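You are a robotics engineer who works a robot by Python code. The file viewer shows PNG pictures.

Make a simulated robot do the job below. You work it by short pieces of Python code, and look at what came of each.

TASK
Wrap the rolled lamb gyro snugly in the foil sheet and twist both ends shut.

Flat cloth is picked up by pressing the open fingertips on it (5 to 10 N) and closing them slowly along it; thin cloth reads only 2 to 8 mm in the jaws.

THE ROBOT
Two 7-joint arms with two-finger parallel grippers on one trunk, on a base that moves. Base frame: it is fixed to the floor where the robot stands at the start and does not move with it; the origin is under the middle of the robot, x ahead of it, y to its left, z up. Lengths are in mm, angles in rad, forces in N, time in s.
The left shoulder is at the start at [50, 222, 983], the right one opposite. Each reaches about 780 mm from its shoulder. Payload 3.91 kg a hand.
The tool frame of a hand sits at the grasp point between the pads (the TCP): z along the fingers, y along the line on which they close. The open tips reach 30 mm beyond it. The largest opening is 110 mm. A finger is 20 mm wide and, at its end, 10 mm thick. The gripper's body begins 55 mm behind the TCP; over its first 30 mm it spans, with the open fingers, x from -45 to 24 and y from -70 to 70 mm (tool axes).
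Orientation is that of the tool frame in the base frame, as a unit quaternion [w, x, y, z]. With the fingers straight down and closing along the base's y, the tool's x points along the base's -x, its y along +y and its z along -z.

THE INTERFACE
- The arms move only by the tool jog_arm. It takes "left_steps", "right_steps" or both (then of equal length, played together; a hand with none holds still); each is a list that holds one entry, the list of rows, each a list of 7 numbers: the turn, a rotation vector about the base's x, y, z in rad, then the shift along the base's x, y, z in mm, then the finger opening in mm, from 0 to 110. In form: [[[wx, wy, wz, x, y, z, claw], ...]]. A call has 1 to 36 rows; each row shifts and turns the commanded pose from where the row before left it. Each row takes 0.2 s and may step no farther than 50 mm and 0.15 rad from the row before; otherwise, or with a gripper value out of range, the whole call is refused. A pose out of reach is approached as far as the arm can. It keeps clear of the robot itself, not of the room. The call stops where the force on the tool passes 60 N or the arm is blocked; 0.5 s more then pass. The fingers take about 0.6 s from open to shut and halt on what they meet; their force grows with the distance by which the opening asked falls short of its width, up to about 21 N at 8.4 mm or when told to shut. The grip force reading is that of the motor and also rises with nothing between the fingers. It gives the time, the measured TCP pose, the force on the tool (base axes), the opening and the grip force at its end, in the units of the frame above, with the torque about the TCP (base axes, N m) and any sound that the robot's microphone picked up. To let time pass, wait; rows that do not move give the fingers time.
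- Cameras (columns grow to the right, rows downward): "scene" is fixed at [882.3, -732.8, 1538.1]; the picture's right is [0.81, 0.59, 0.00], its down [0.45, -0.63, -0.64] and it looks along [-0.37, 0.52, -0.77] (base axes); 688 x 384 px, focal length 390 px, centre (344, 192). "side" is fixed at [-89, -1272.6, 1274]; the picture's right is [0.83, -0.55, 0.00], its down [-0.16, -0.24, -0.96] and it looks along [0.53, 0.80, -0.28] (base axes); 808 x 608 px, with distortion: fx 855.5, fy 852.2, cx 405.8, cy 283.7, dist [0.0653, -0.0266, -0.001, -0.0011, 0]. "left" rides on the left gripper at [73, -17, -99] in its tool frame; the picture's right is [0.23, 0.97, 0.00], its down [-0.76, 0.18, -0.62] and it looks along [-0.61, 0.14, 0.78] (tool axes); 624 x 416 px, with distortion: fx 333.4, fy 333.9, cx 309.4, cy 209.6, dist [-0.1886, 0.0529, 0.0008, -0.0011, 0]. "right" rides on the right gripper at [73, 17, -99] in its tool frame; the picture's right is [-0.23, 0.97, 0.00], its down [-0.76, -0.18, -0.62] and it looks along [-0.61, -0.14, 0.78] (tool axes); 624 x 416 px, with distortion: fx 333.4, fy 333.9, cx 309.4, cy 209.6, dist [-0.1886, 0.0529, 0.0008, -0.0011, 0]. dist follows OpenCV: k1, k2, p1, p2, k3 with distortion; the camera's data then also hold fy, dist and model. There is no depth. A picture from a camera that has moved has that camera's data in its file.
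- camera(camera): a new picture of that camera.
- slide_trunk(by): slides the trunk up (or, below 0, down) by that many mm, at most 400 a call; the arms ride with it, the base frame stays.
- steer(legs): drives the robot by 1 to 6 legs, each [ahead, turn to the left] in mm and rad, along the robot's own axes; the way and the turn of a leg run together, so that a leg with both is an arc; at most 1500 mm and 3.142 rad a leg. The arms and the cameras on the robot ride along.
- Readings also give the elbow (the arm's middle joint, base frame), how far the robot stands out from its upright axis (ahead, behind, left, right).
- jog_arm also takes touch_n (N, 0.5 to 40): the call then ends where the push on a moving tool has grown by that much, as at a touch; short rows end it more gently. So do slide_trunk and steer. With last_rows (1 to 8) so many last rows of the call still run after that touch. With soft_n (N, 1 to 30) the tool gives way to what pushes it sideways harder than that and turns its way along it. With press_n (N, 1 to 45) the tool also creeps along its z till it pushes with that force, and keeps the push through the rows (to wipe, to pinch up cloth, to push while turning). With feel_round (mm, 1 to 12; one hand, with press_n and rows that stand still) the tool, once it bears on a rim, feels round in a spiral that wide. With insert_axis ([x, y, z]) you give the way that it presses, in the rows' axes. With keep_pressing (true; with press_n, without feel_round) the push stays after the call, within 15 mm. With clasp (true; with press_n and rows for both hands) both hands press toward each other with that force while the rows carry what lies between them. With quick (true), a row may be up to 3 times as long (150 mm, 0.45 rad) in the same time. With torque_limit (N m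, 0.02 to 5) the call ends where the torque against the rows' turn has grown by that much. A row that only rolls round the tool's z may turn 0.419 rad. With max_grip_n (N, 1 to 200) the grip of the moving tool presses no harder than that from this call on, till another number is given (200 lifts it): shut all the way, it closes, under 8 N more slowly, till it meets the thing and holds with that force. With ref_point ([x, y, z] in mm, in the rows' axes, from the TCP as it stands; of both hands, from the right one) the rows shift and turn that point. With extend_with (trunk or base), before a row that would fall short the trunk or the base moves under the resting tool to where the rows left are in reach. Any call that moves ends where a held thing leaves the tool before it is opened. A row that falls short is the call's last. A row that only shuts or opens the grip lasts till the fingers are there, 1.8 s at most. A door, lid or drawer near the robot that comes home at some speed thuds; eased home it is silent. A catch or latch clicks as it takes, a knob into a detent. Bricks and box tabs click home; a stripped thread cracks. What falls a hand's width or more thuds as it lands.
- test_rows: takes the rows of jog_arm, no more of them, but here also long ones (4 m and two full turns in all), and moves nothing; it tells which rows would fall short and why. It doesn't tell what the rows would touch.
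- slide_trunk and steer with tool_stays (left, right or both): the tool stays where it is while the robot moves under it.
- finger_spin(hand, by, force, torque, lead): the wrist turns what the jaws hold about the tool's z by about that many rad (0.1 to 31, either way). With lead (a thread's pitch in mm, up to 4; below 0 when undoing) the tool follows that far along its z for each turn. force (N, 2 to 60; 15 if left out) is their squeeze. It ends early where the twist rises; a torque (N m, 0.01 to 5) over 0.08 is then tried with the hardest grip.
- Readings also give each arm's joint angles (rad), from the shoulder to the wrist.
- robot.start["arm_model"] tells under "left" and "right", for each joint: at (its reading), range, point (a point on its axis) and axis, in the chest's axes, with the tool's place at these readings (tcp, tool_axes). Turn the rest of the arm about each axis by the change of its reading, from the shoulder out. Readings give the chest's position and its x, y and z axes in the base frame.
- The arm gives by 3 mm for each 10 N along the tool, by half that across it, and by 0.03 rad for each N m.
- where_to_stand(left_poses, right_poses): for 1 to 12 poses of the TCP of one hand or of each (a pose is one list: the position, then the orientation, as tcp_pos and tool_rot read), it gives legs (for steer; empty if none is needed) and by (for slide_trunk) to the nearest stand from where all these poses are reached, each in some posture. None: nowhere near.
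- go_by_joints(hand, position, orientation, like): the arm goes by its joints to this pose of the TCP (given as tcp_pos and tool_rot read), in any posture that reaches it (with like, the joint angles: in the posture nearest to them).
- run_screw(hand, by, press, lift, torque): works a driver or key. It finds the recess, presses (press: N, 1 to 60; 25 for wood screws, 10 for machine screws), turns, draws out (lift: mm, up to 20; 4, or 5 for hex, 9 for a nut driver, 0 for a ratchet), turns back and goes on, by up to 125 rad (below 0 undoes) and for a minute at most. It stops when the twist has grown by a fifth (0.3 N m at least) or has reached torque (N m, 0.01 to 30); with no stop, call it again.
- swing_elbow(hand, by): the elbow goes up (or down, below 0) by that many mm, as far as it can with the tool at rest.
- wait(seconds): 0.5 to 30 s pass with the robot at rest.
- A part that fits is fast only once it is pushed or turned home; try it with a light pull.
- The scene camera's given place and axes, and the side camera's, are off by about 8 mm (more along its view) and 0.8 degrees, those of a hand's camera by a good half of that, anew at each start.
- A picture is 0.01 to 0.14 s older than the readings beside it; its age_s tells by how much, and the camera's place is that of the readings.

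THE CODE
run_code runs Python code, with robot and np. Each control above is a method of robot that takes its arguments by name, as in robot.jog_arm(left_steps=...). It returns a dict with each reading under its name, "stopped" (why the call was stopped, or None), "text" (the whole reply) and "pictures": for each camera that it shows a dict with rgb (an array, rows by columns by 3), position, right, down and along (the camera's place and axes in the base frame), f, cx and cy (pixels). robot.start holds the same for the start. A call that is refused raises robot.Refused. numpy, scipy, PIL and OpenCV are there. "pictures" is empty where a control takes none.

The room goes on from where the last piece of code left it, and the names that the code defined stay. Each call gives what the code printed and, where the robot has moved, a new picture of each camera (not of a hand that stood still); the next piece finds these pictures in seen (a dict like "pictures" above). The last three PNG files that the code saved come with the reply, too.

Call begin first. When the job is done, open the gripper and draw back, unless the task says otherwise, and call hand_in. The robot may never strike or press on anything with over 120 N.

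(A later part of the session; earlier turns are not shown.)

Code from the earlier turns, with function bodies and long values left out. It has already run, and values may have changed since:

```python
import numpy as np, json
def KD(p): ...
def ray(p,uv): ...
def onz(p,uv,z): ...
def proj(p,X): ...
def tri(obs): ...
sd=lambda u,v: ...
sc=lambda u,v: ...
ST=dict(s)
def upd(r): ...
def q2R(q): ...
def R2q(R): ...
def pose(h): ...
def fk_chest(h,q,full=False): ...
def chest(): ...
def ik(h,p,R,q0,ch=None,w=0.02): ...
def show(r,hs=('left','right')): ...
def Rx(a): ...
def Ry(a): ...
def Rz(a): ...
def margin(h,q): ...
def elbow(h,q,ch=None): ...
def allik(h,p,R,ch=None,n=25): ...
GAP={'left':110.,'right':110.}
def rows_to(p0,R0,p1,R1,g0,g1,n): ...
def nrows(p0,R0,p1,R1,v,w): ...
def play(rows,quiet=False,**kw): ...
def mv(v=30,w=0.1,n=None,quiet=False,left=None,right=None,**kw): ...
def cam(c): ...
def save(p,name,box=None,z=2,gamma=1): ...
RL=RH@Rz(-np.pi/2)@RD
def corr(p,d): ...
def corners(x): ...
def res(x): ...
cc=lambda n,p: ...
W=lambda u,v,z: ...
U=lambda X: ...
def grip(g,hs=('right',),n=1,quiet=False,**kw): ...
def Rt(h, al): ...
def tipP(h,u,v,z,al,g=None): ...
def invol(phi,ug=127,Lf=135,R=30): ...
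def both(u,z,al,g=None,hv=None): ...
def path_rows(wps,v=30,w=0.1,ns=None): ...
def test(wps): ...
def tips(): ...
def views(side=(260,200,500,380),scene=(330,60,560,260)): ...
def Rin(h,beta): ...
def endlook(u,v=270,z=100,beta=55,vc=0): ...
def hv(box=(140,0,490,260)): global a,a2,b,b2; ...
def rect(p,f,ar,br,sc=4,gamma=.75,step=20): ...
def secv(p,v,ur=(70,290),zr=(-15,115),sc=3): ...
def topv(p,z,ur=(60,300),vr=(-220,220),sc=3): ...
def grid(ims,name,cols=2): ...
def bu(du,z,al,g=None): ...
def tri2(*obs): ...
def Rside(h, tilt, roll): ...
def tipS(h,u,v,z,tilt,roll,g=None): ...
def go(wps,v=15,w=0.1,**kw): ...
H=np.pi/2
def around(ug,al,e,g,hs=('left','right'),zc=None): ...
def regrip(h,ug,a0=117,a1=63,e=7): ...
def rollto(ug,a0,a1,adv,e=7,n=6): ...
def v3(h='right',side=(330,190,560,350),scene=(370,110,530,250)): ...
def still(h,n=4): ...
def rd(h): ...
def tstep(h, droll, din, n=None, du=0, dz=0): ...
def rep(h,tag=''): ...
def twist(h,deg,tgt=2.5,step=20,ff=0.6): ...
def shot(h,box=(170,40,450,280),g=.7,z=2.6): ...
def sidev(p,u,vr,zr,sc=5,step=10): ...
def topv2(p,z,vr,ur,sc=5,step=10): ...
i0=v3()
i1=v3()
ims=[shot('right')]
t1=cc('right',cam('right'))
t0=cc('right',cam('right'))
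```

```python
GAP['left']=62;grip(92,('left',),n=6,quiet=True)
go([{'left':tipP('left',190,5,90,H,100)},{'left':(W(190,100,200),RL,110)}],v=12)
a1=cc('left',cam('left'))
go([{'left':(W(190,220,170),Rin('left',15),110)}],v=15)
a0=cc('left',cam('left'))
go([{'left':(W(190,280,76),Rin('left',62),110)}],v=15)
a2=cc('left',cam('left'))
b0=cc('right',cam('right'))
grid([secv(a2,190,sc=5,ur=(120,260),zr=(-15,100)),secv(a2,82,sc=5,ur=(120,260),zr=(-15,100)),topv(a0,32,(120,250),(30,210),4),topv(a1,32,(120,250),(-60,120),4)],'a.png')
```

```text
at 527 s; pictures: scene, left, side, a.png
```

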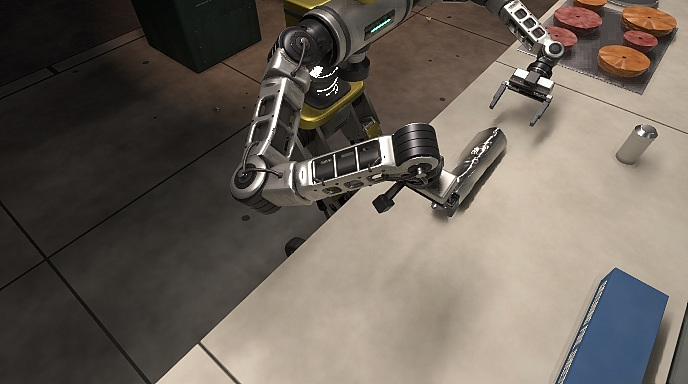

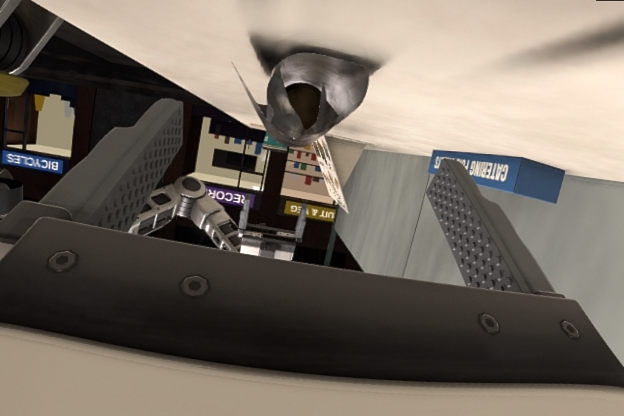

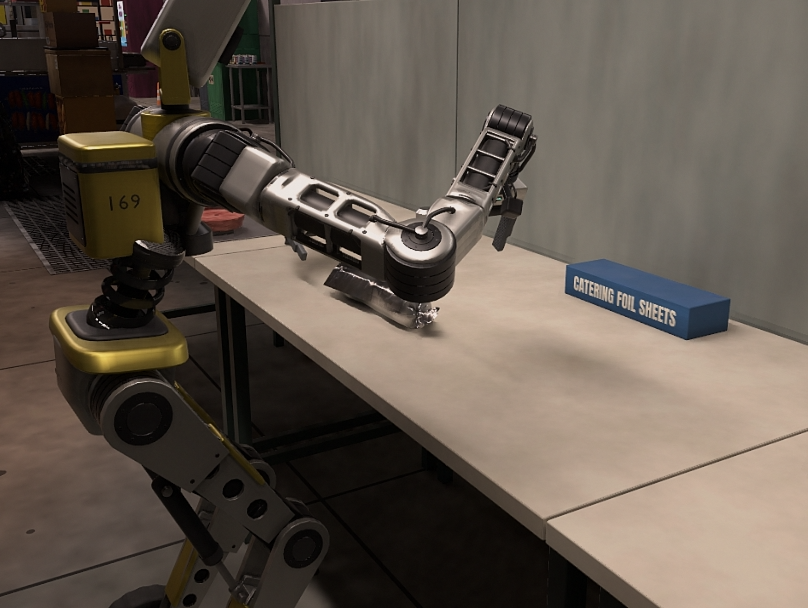

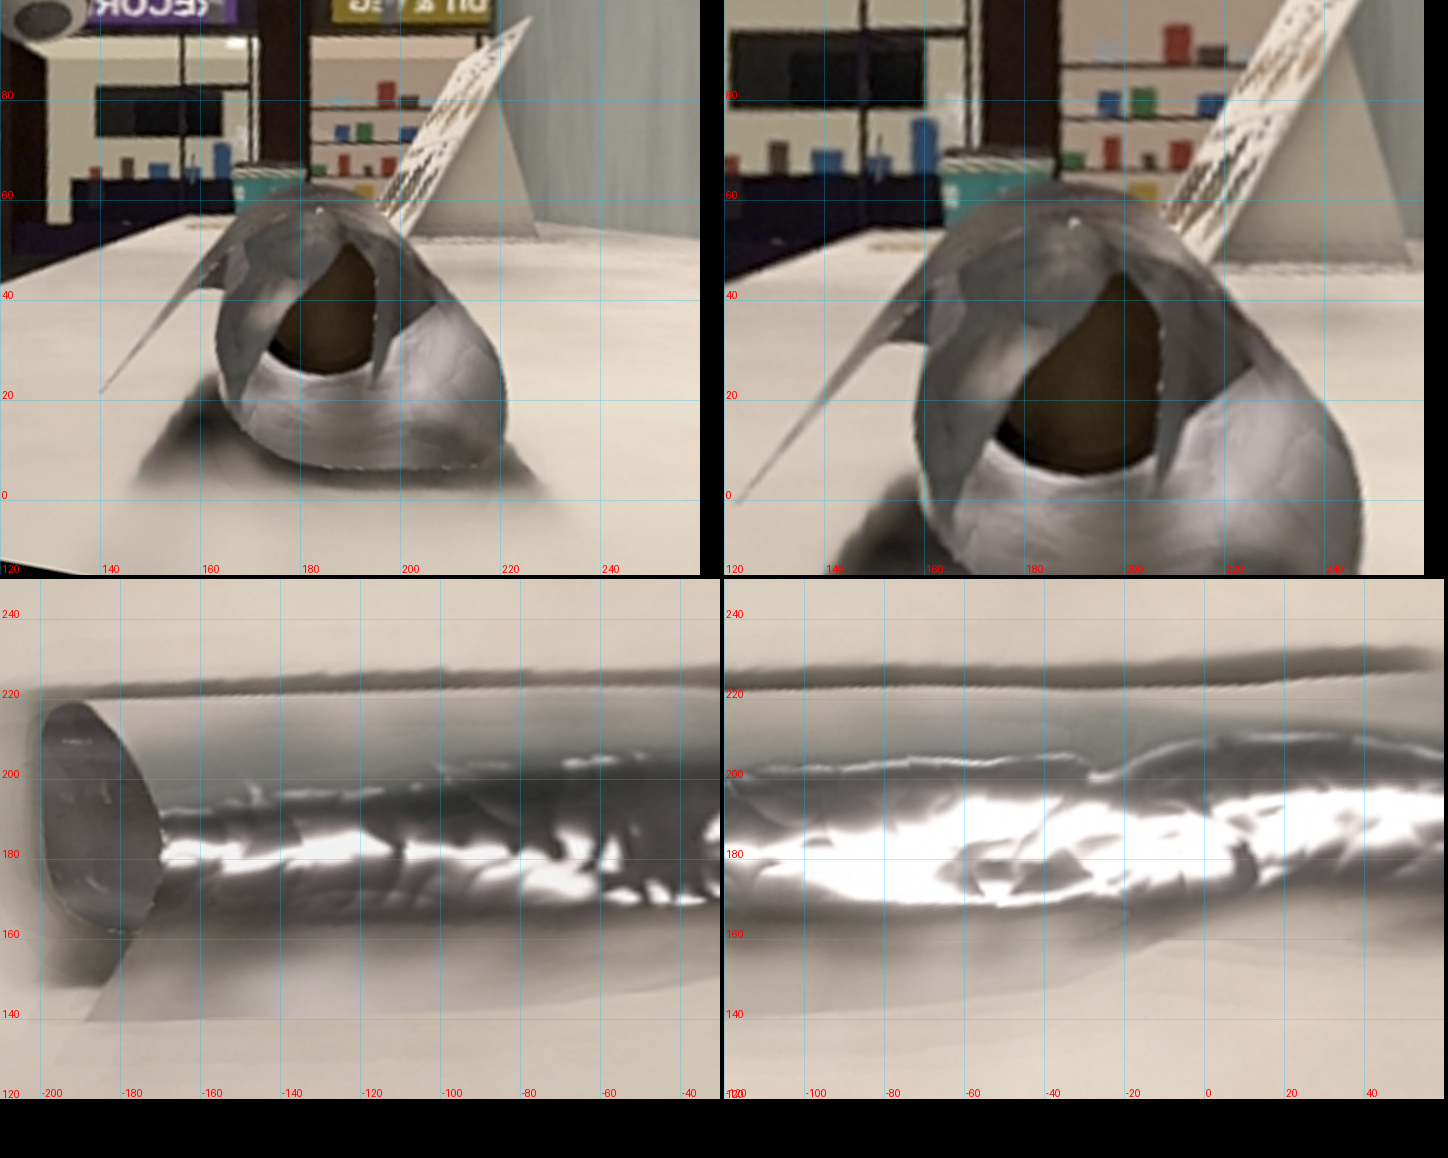

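```python
go([{'left':(W(190,250,150),Rin('left',25),105)},{'left':tipP('left',180,40,85,H,105)}],v=25)
def smooth(h,v,uc,g_end,u0,squeeze):
    go([{h:tipP(h,u0,v,70,H,105)},{h:tipP(h,u0,v,26,H,105)}],v=12)
    go([{h:tipP(h,uc,v,8,H,g_end)}],v=2)
    if squeeze:
        grip(0,(h,),quiet=True,max_grip_n=12);print(v,ST[h+'_finger_gap'],ST[h+'_grip_force']);GAP[h]=62
    grip(92,(h,),n=3,quiet=True,max_grip_n=200)
    go([{h:tipP(h,u0,v,70,H,105)}],v=15)
smooth('left',35,191,66,182,True)
smooth('left',68,190,66,181,True)
smooth('left',150,188,44,180,False)
go([{'left':(W(190,220,170),Rin('left',15),110)}],v=20)
a0=cc('left',cam('left'))
go([{'left':(W(190,280,76),Rin('left',62),110)}],v=15)
a2=cc('left',cam('left'))
grid([secv(a2,190,sc=5,ur=(120,260),zr=(-15,100)),topv(a0,32,(120,250),(-20,210),4)],'a.png')
```

```text
35 60.9 12.5
68 59.4 10.8
at 559 s; pictures: scene, side, a.png
```

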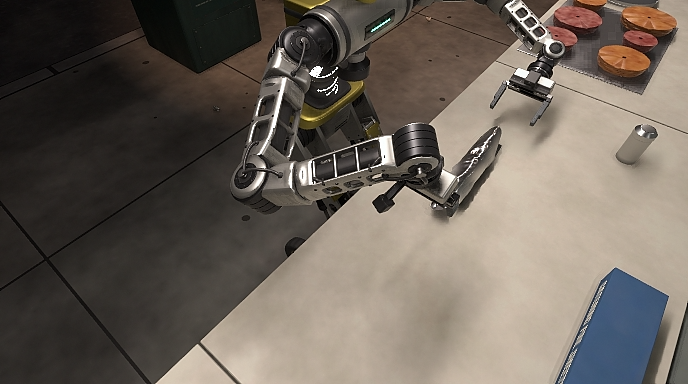

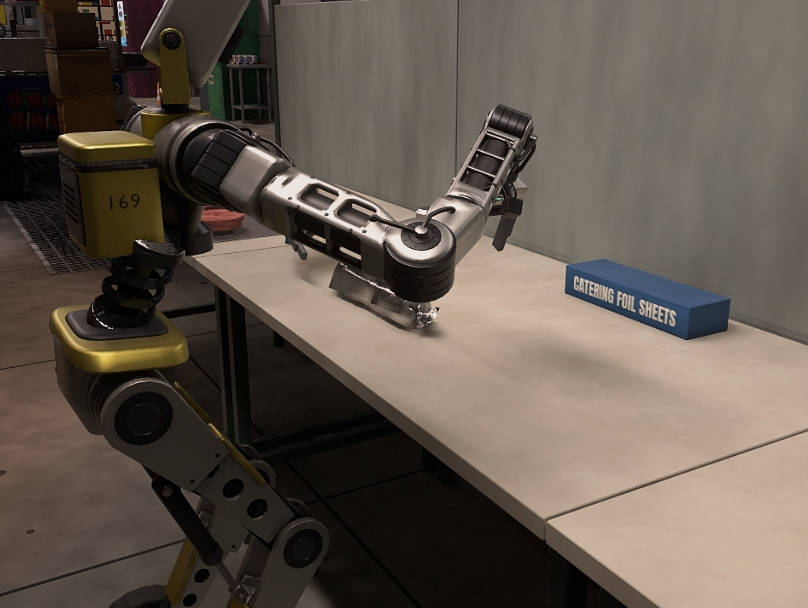

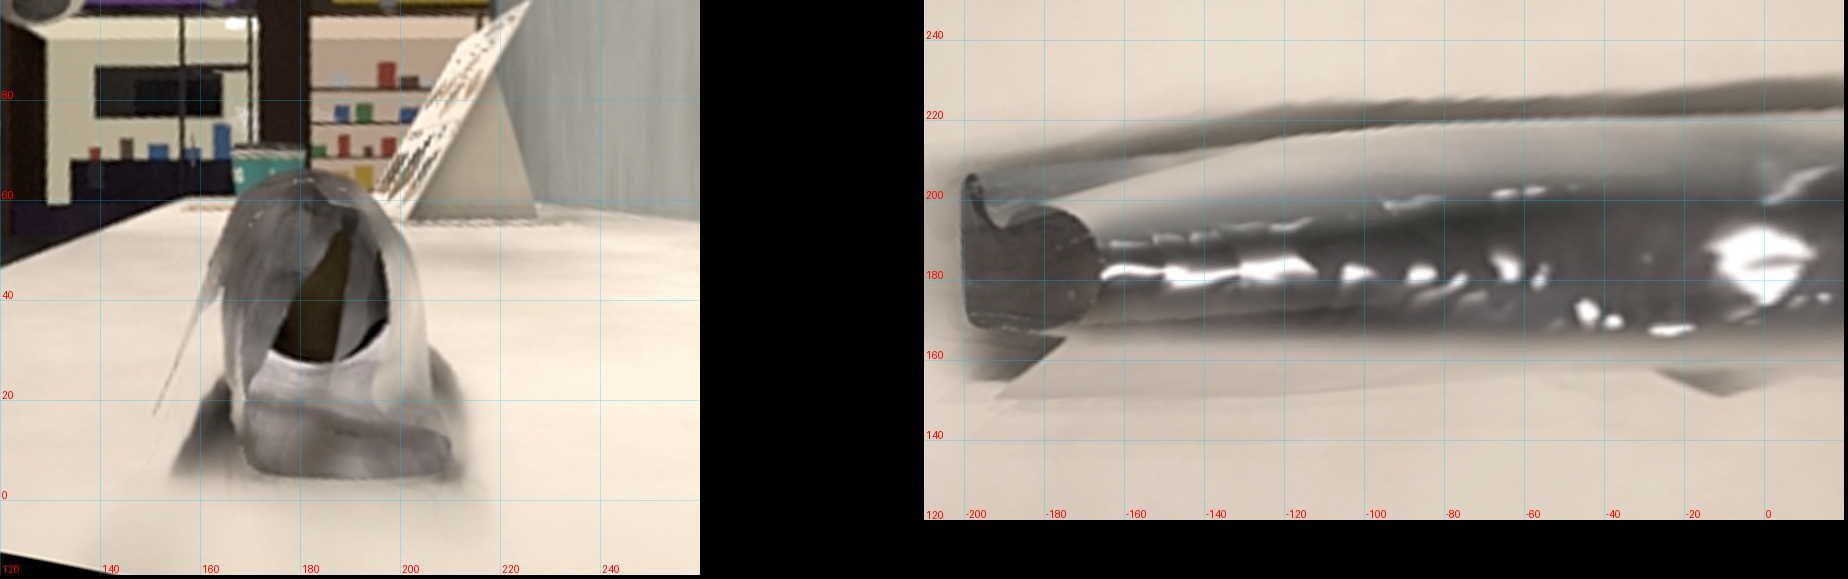

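```python
HV={'left':2.,'right':2.}
go([{'right':tipP('right',187,-100,130,H,95)},{'right':tipP('right',187,2,80,H,95)}],v=20)
go([{'right':tipP('right',187,2,24,H,92)}],v=8)
go([{'right':tipP('right',190.5,2,9,H,68)}],v=2)
grip(0,('right',),quiet=True,max_grip_n=15);upd(robot.wait(seconds=0.6));tips()
c0=cc('left',cam('left'))
go([{'right':tipP('right',190.5,2,24,H)}],v=2);upd(robot.wait(seconds=1.5));tips()
c1=cc('left',cam('left'))
grid([secv(x,82,sc=4,ur=(120,260),zr=(-15,100)) for x in(c0,c1)],'a.png')
```

```text
left tip [190.3 251.6  63.5] al 90.4 F [-0.2 -0.3  0.2] gap 109.4 gf 0.0
right tip [192.1   3.6  10. ] al 90.0 F [-0.5  0.1  0.4] gap 61.8 gf 12.6
left tip [190.4 251.6  63.4] al 90.4 F [ 0.   0.  -0.3] gap 109.4 gf 0.0
right tip [190.4   1.9  25.6] al 90.0 F [-0.5  0.5 -1.7] gap 61.8 gf 12.5
at 571 s; pictures: scene, right, side, a.png
```

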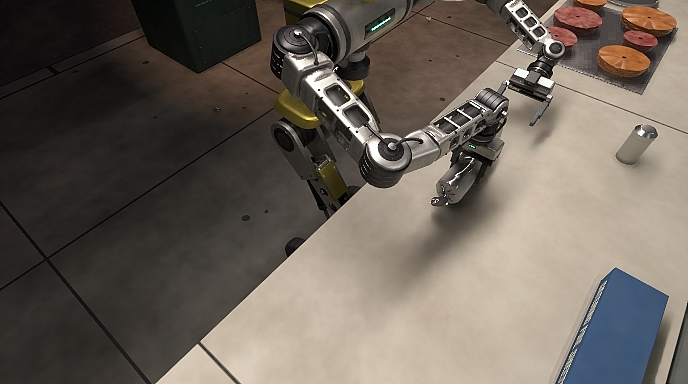

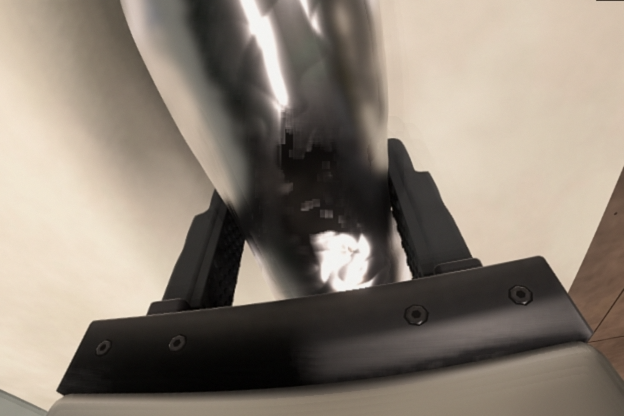

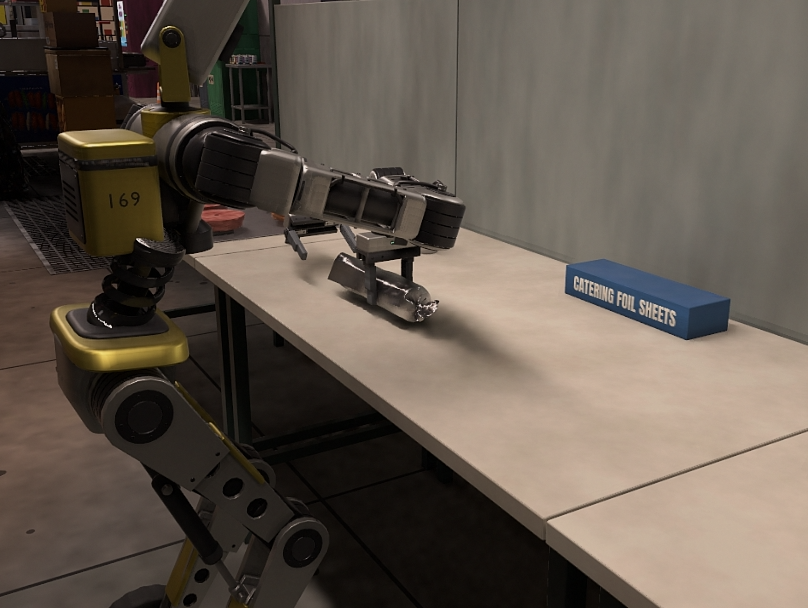

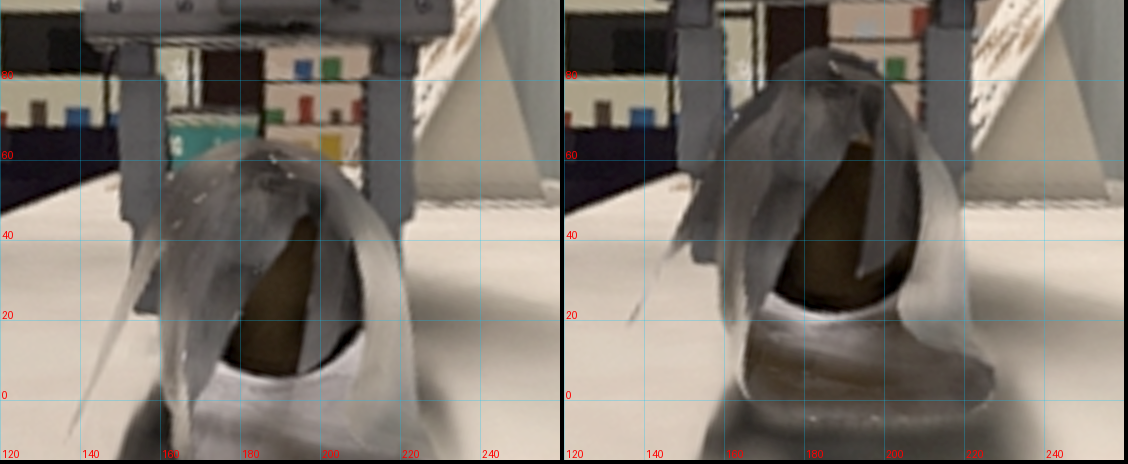

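```python
go([{'left':(W(195,330,140),Rin('left',62),110)}],v=20)
go([around(192,90,21,0,('right',),zc=70),around(196,72,21,0,('right',),zc=100),around(200,55,21,0,('right',),zc=132)],v=5,w=0.04);upd(robot.wait(seconds=0.6));tips()
a2=cc('left',cam('left'))
grid([secv(a2,190,sc=5,ur=(130,270),zr=(70,190)),secv(a2,82,sc=5,ur=(130,270),zr=(70,190))],'a.png')
go([{'left':tipS('left',200,255,155,25,-30,110)}],v=20);print(U(ST['left_elbow']),ST['left_joint angles'])
e=U(ST['left_elbow'])[2]
upd(robot.swing_elbow(hand='left',by=float(np.clip(215-e,-150,-1))));print(U(ST['left_elbow']))
go([{'left':tipS('left',200,235,135,0,0,110)}],v=20);print(ST['left_joint angles'],U(ST['left_elbow']))
test([{'left':tipS('left',200,130,130,0,0)},{'left':tipS('left',200,130,130,0,80)},{'left':tipS('left',200,130,130,0,160)},{'left':tipS('left',200,130,130,0,0)},{'left':tipS('left',200,110,130,0,-160)}])
```

```text
left tip [195.7 302.6 125.2] al 90.3 F [0.3 0.5 0.6] gap 109.4 gf 0.1
right tip [212.7  -0.  115. ] al 54.9 F [-0.3 -0.2 -3.4] gap 61.9 gf 12.9
[-81.4 505.  298.8] [1.148, 1.297, -1.325, 1.557, 2.618, -1.278, -0.565]
[-88.9 486.8 213.2]
[0.398, 0.946, -0.436, 1.372, 2.576, -1.497, -0.068] [-86.1 462.5 167.5]
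every row is in reach
at 584 s; pictures: scene, right, left, side, a.png
```

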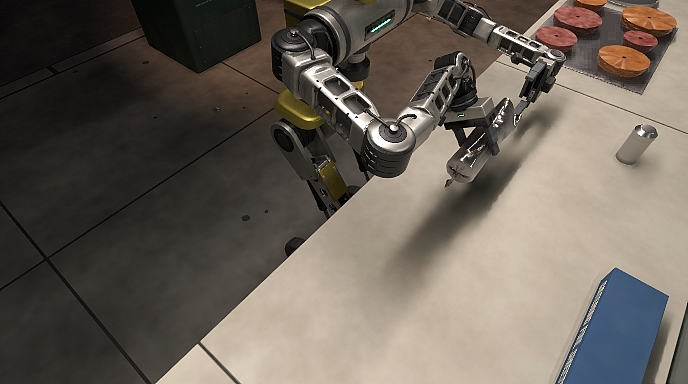

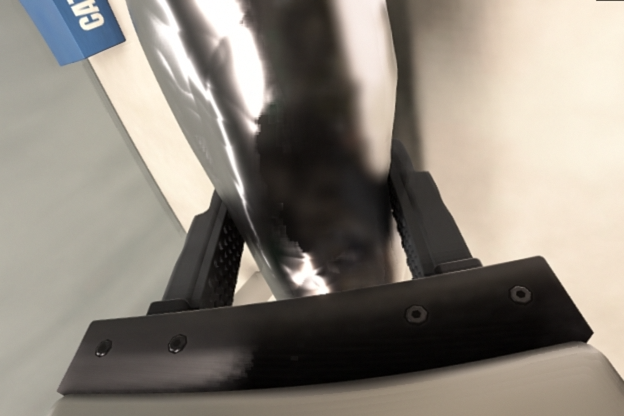

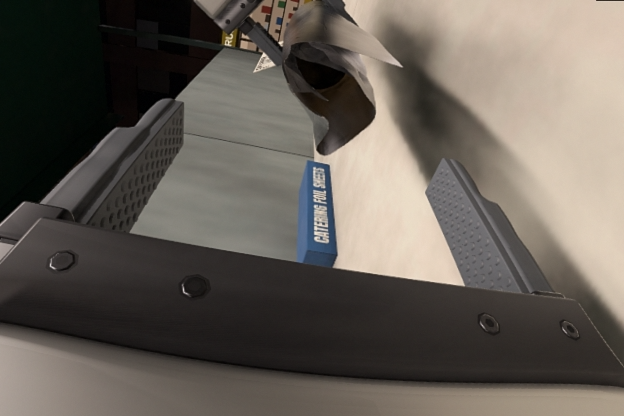

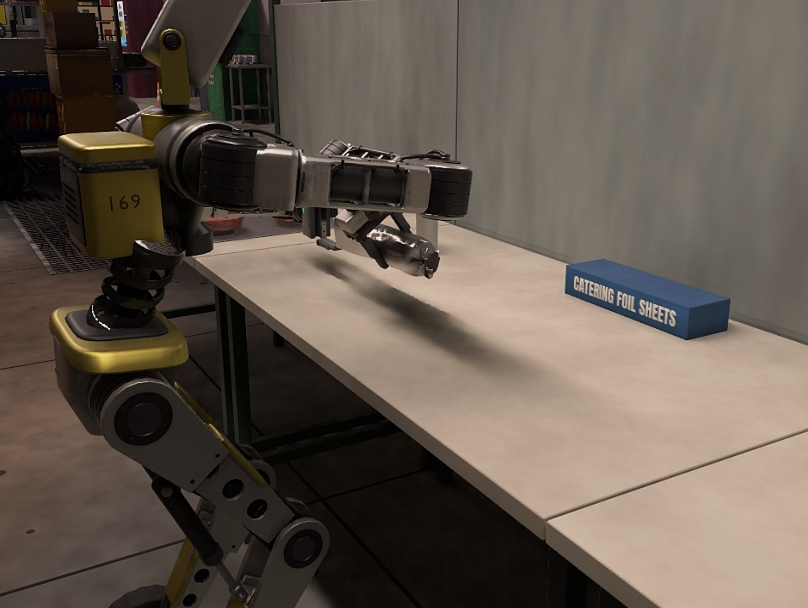

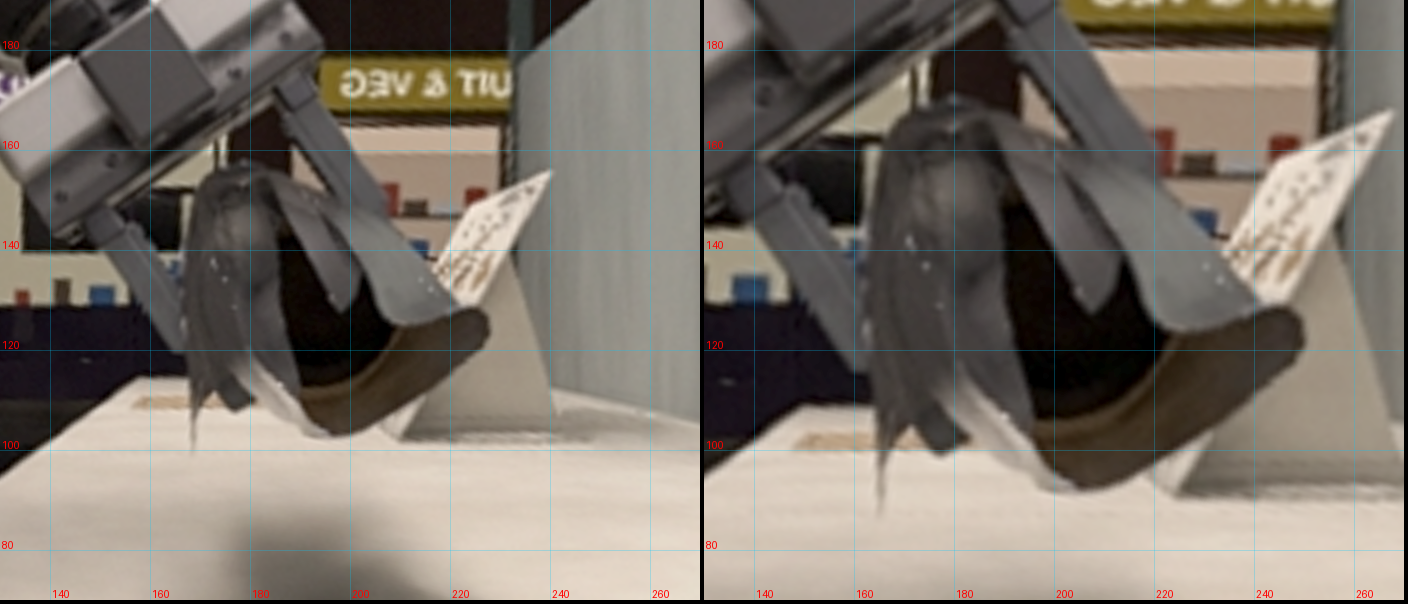

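```python
uL,zL=196.5,131
go([{'left':tipS('left',uL-2,220,zL-2,0,60,110)}],v=15,w=0.14)
go([{'left':tipS('left',uL-2,131,zL-2,0,60,110)}],v=8,touch_n=5)
go([{'left':tipS('left',uL,131,zL,0,60,14)}],v=0.22,max_grip_n=200)
ims=[shot('left',(170,20,460,280),z=2.4)]
grip(110,('left',),n=5,quiet=True)
go([{'left':tipS('left',uL,131,zL,0,-30,110)}],w=0.14)
ims.append(shot('left',(170,20,460,280),z=2.4))
grip(16,('left',),n=14,quiet=True);tips()
ims.append(shot('left',(170,20,460,280),z=2.4))
grip(90,('left',),n=4,quiet=True)
go([{'left':tipS('left',uL,131,zL,0,50,90)}],w=0.14)
ims.append(shot('left',(170,20,460,280),z=2.4))
grid(ims,'a.png');print(U(ST['left_elbow']))
```

```text
left tip [196.9 129.2 131.2] al -166.6 F [ 0.1 -0.9  1. ] gap 16.0 gf 0.3
right tip [212.5   1.5 114.1] al 54.9 F [-0.1  0.6 -3. ] gap 61.9 gf 12.9
[-79.4 431.2 136. ]
at 618 s; pictures: scene, left, side, a.png
```

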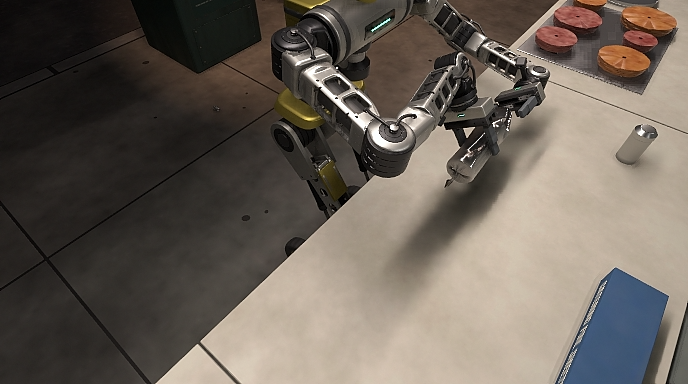

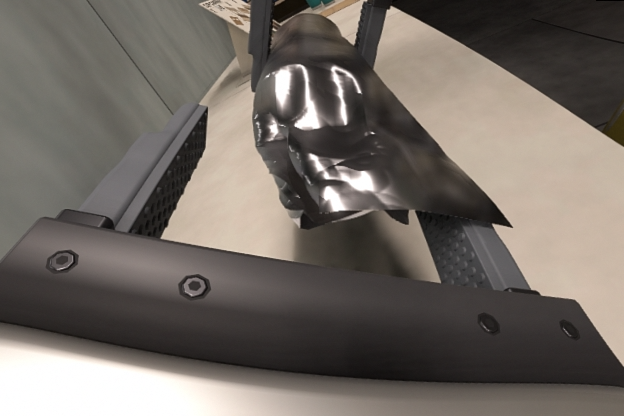

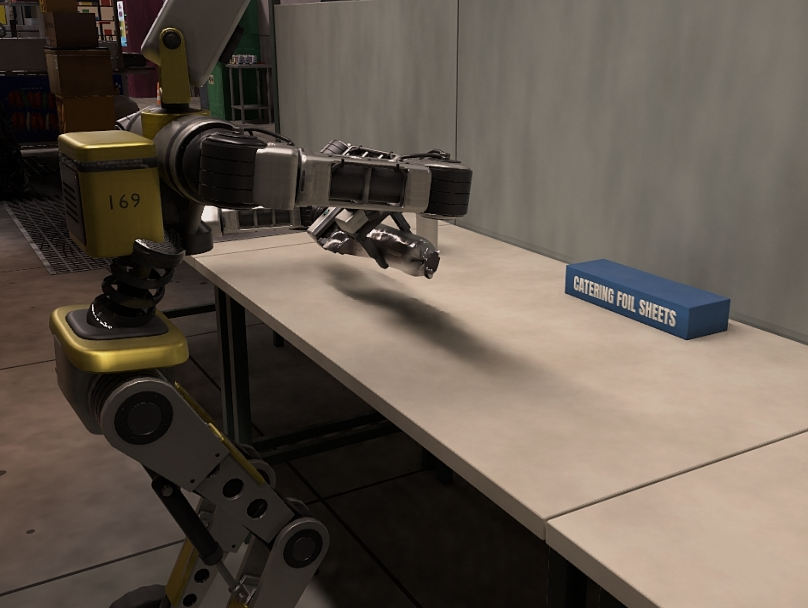

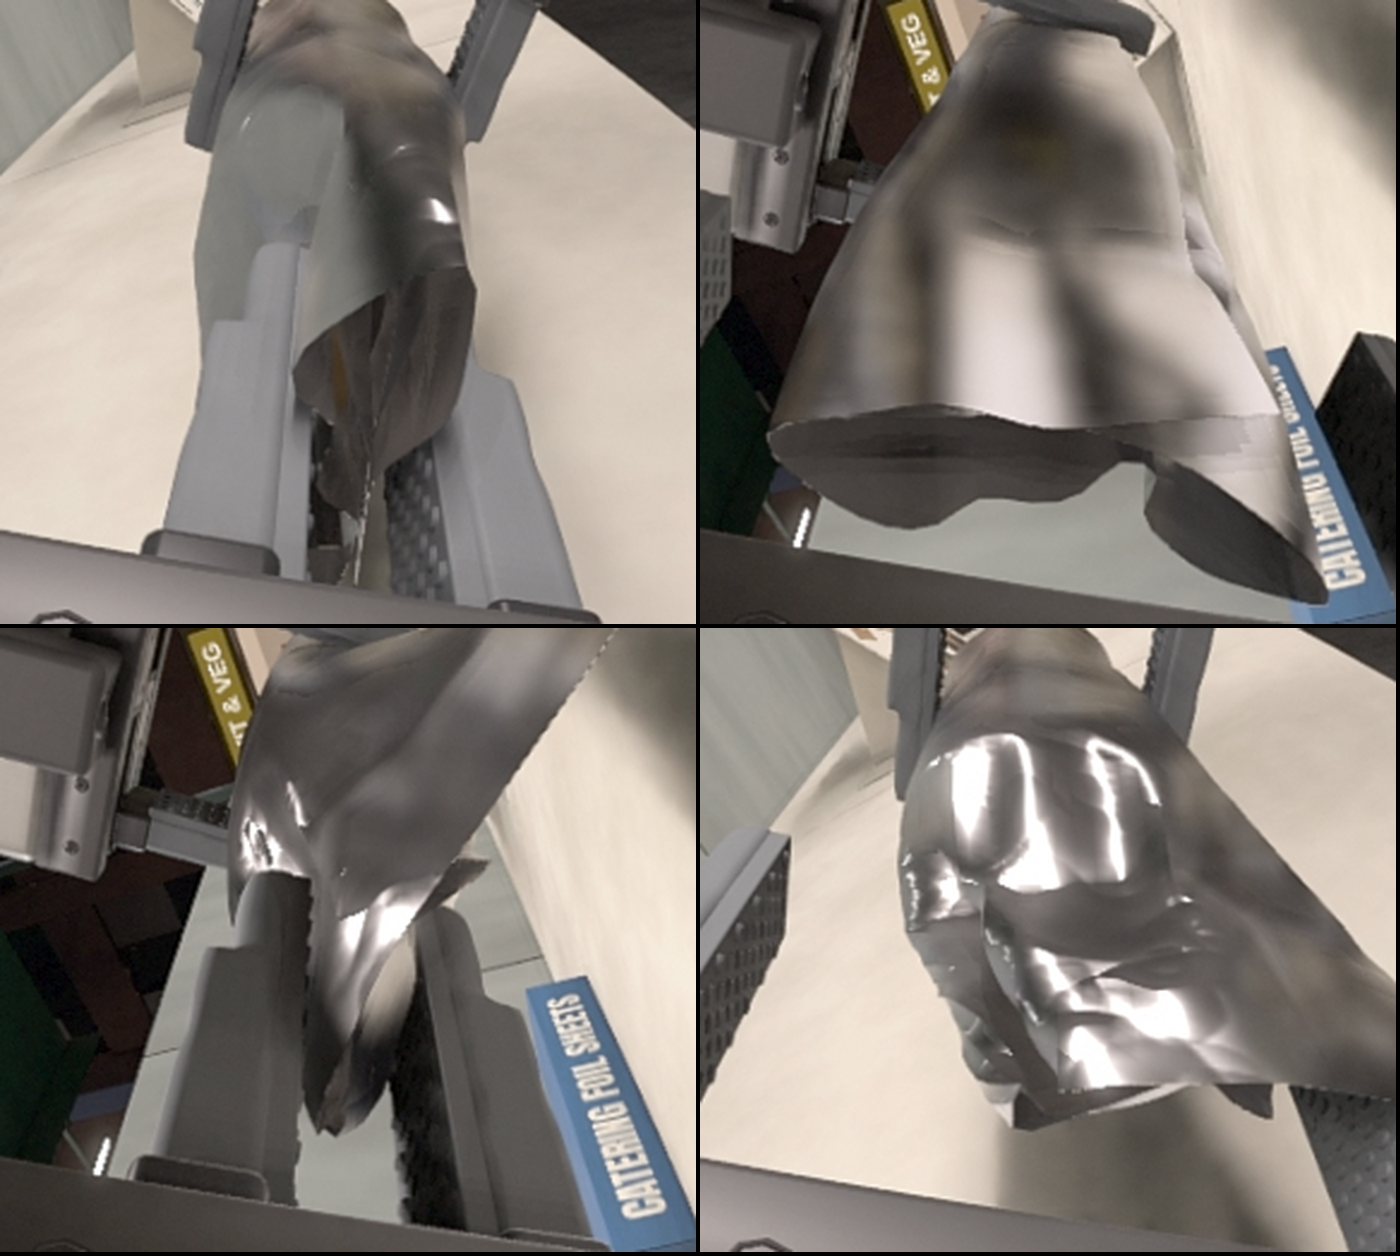

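```python
go([{'left':tipS('left',uL,131,zL,0,25,90)},{'left':tipS('left',uL,225,zL,0,25,110)}],v=12,w=0.1)
go([{'left':tipS('left',uL,230,zL+10,20,90,110)}],v=12,w=0.14)
t0=cc('left',cam('left'))
go([{'left':tipS('left',195,260,140,25,0,110)},{'left':(W(195,300,145),Rin('left',62),110)}],v=20,w=0.14)
a2=cc('left',cam('left'))
grid([secv(a2,175,sc=5,ur=(115,255),zr=(70,190)),topv2(t0,130,(40,210),(115,245),sc=4.6)],'a.png')
```

```text
at 629 s; pictures: scene, left, side, a.png
```

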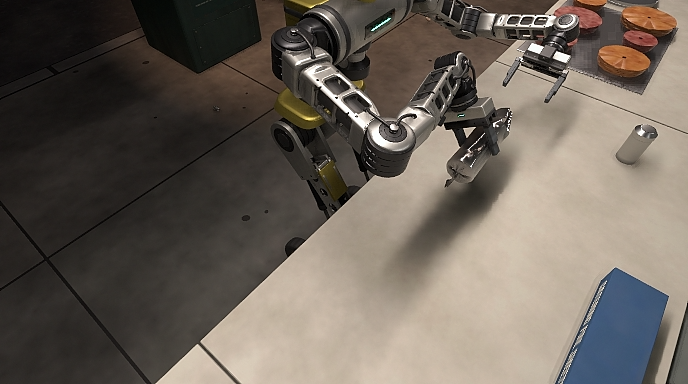

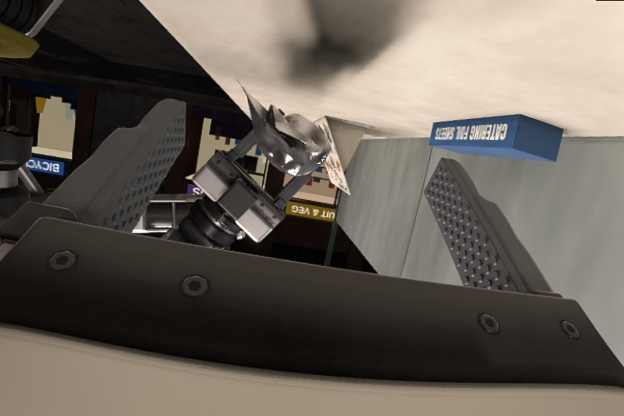

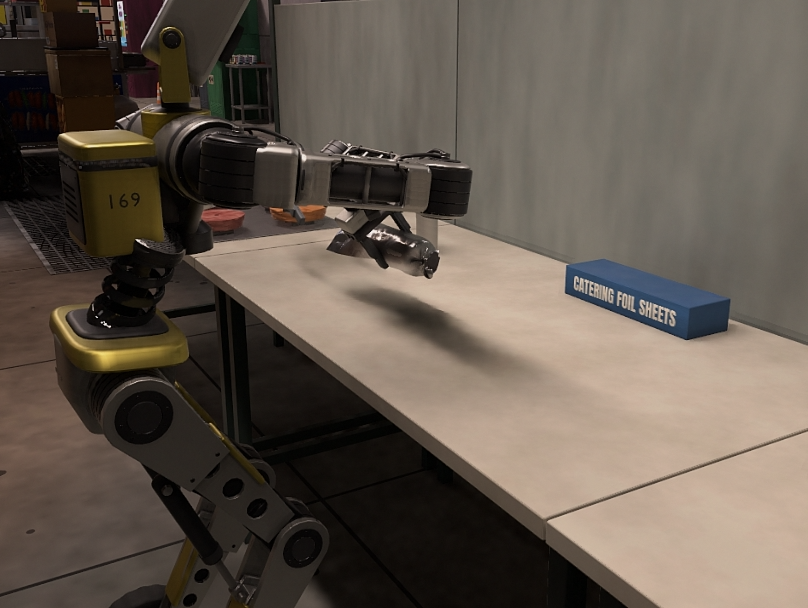

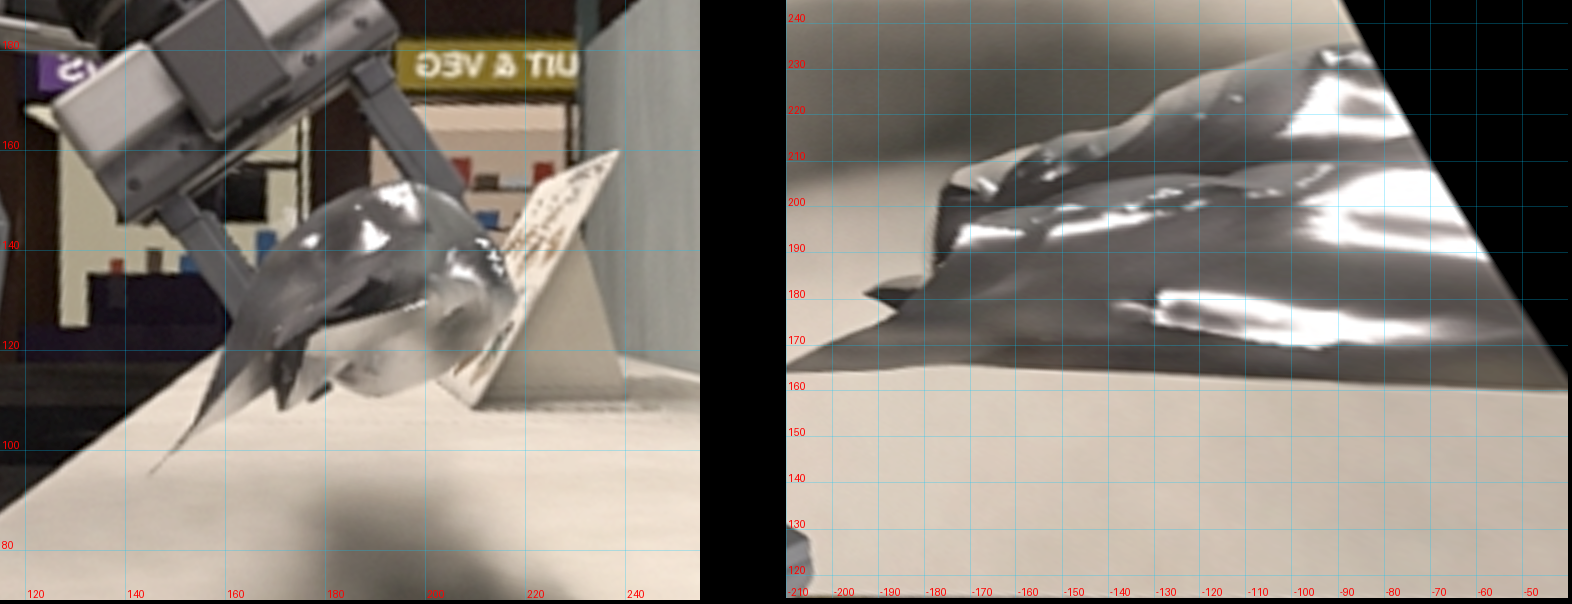

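```python
uL,zL=195,130
go([{'left':tipS('left',195,260,140,25,0,110)},{'left':tipS('left',uL,225,zL,0,112,100)}],v=20,w=0.14)
go([{'left':tipS('left',uL,130,zL,0,112,100)}],v=10,touch_n=5)
ims=[]
B=(170,20,460,280)
for seg in([(90,80),(60,60)],[(20,44),(-20,32)],[(-60,26),(-100,22)]):
    go([{'left':tipS('left',uL,130,zL,0,ro,g)} for ro,g in seg],w=0.07);still('left',3);rep('left');ims.append(shot('left',B,z=2.4))
grip(90,('left',),n=5,quiet=True);ims.append(shot('left',B,z=2.4))
grid(ims,'a.png');print(U(ST['left_elbow']))
```

```text
tip [194.6 129.2 129.1] ten -0.0 F [0.1 0.  0.5] T [ 0.01 -0.01  0.03] Fother [-0.9 -0.5 -2.2] gap 60.2 q7 1.147
 tip [195.2 129.9 130.4] ten 0.0 F [-0.5 -0.  -0.2] T [-0.01  0.01  0.02] Fother [-0.4  0.6 -3.1] gap 32.6 q7 -0.127
 tip [195.3 130.1 129.8] ten -0.5 F [ 0.4  0.5 -1.2] T [ 0.02 -0.01  0.03] Fother [ 0.3 -0.1 -3. ] gap 22.0 q7 -1.454
[-84.6 331.7  62.5]
at 656 s; pictures: scene, left, side, a.png
```

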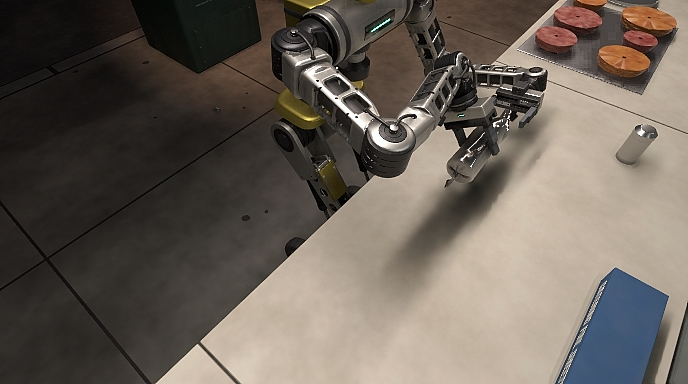

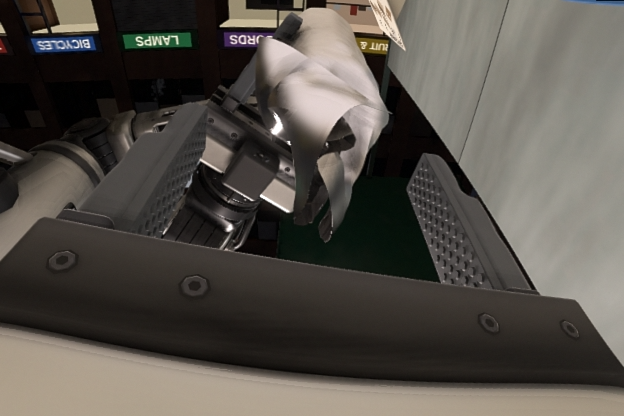

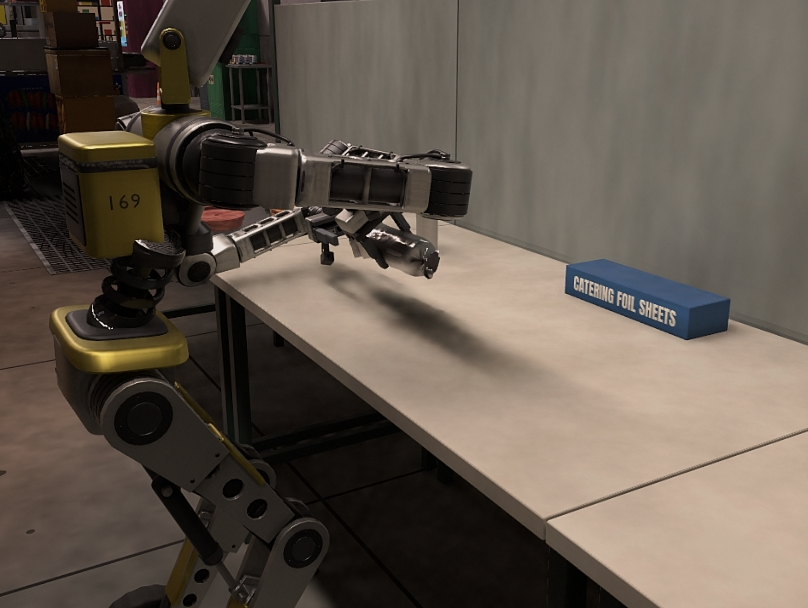

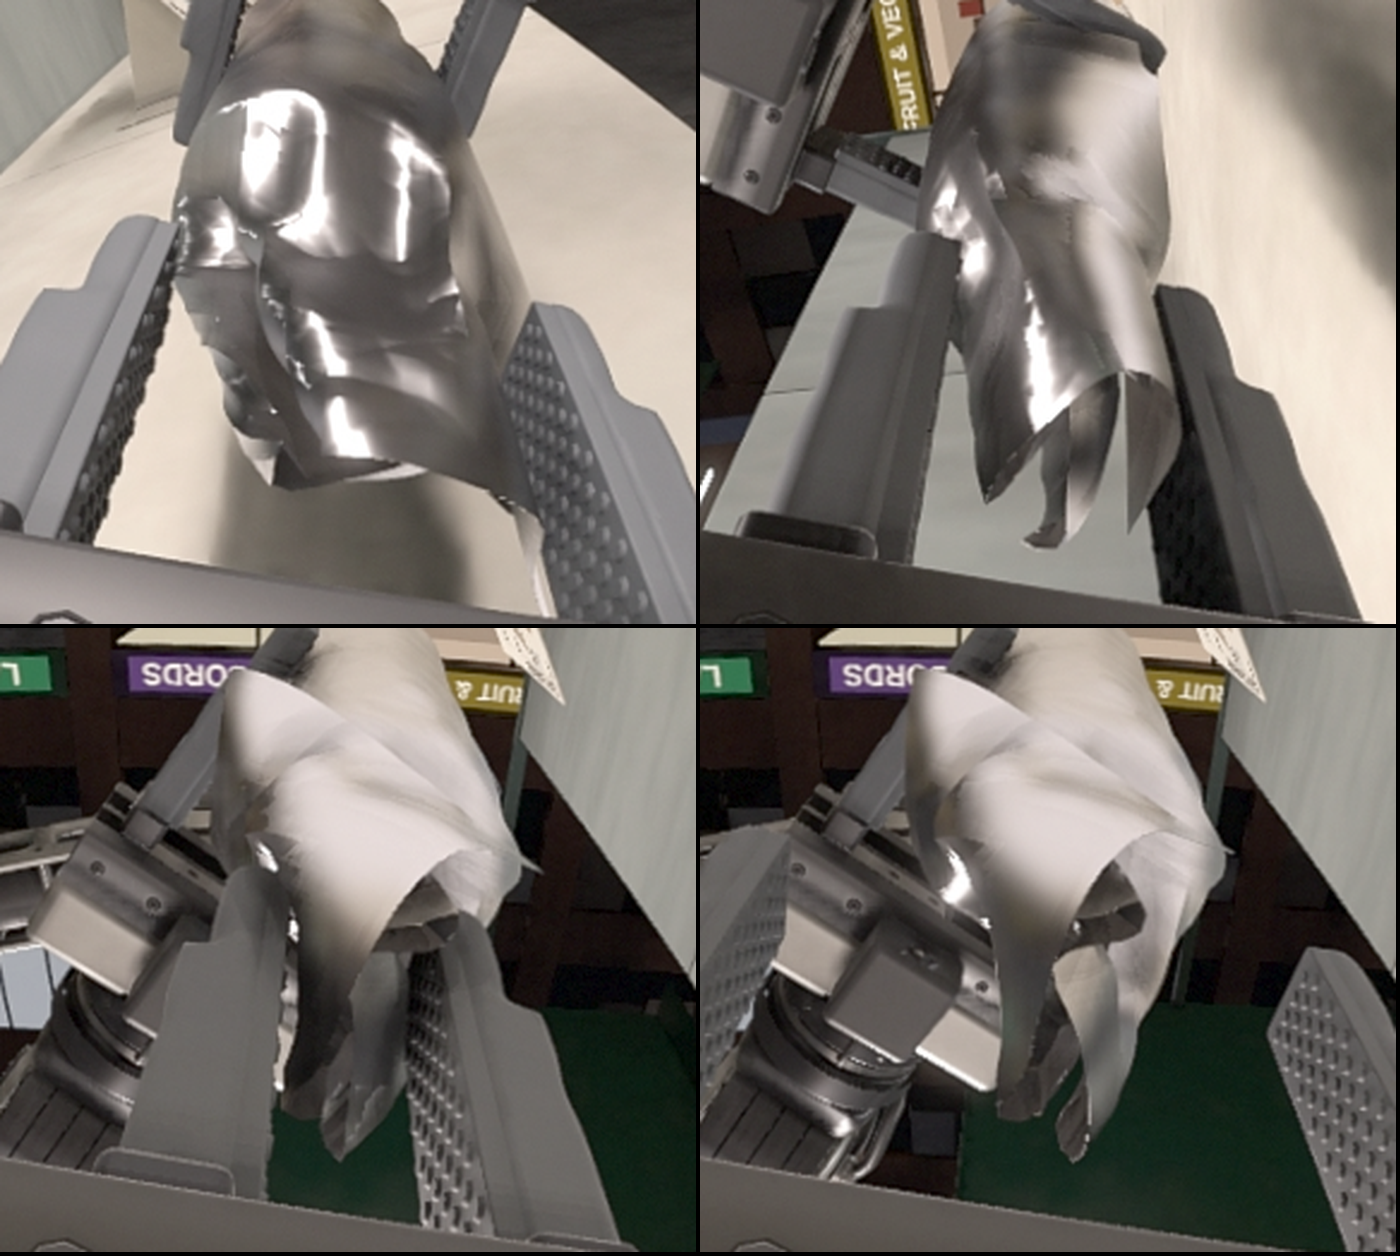

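```python
grip(108,('left',),n=1,quiet=True)
upd(robot.swing_elbow(hand='left',by=70))
go([{'left':tipS('left',uL,133,zL,0,-10,108)}],w=0.14);ims=[shot('left',B,z=2.4)]
go([{'left':tipS('left',uL,133,zL,0,80,108)}],w=0.14);ims.append(shot('left',B,z=2.4))
go([{'left':tipS('left',uL,133,zL,0,163,108)}],w=0.14);ims.append(shot('left',B,z=2.4))
grip(18,('left',),n=14,quiet=True);ims.append(shot('left',B,z=2.4))
grid(ims,'a.png');print(U(ST['left_elbow']),ST['left_joint angles'])
```

```text
[-69.1 457.3 174.5] [0.51, 0.944, -0.754, 1.595, 2.644, -1.141, 2.719]
at 669 s; pictures: scene, left, side, a.png
```

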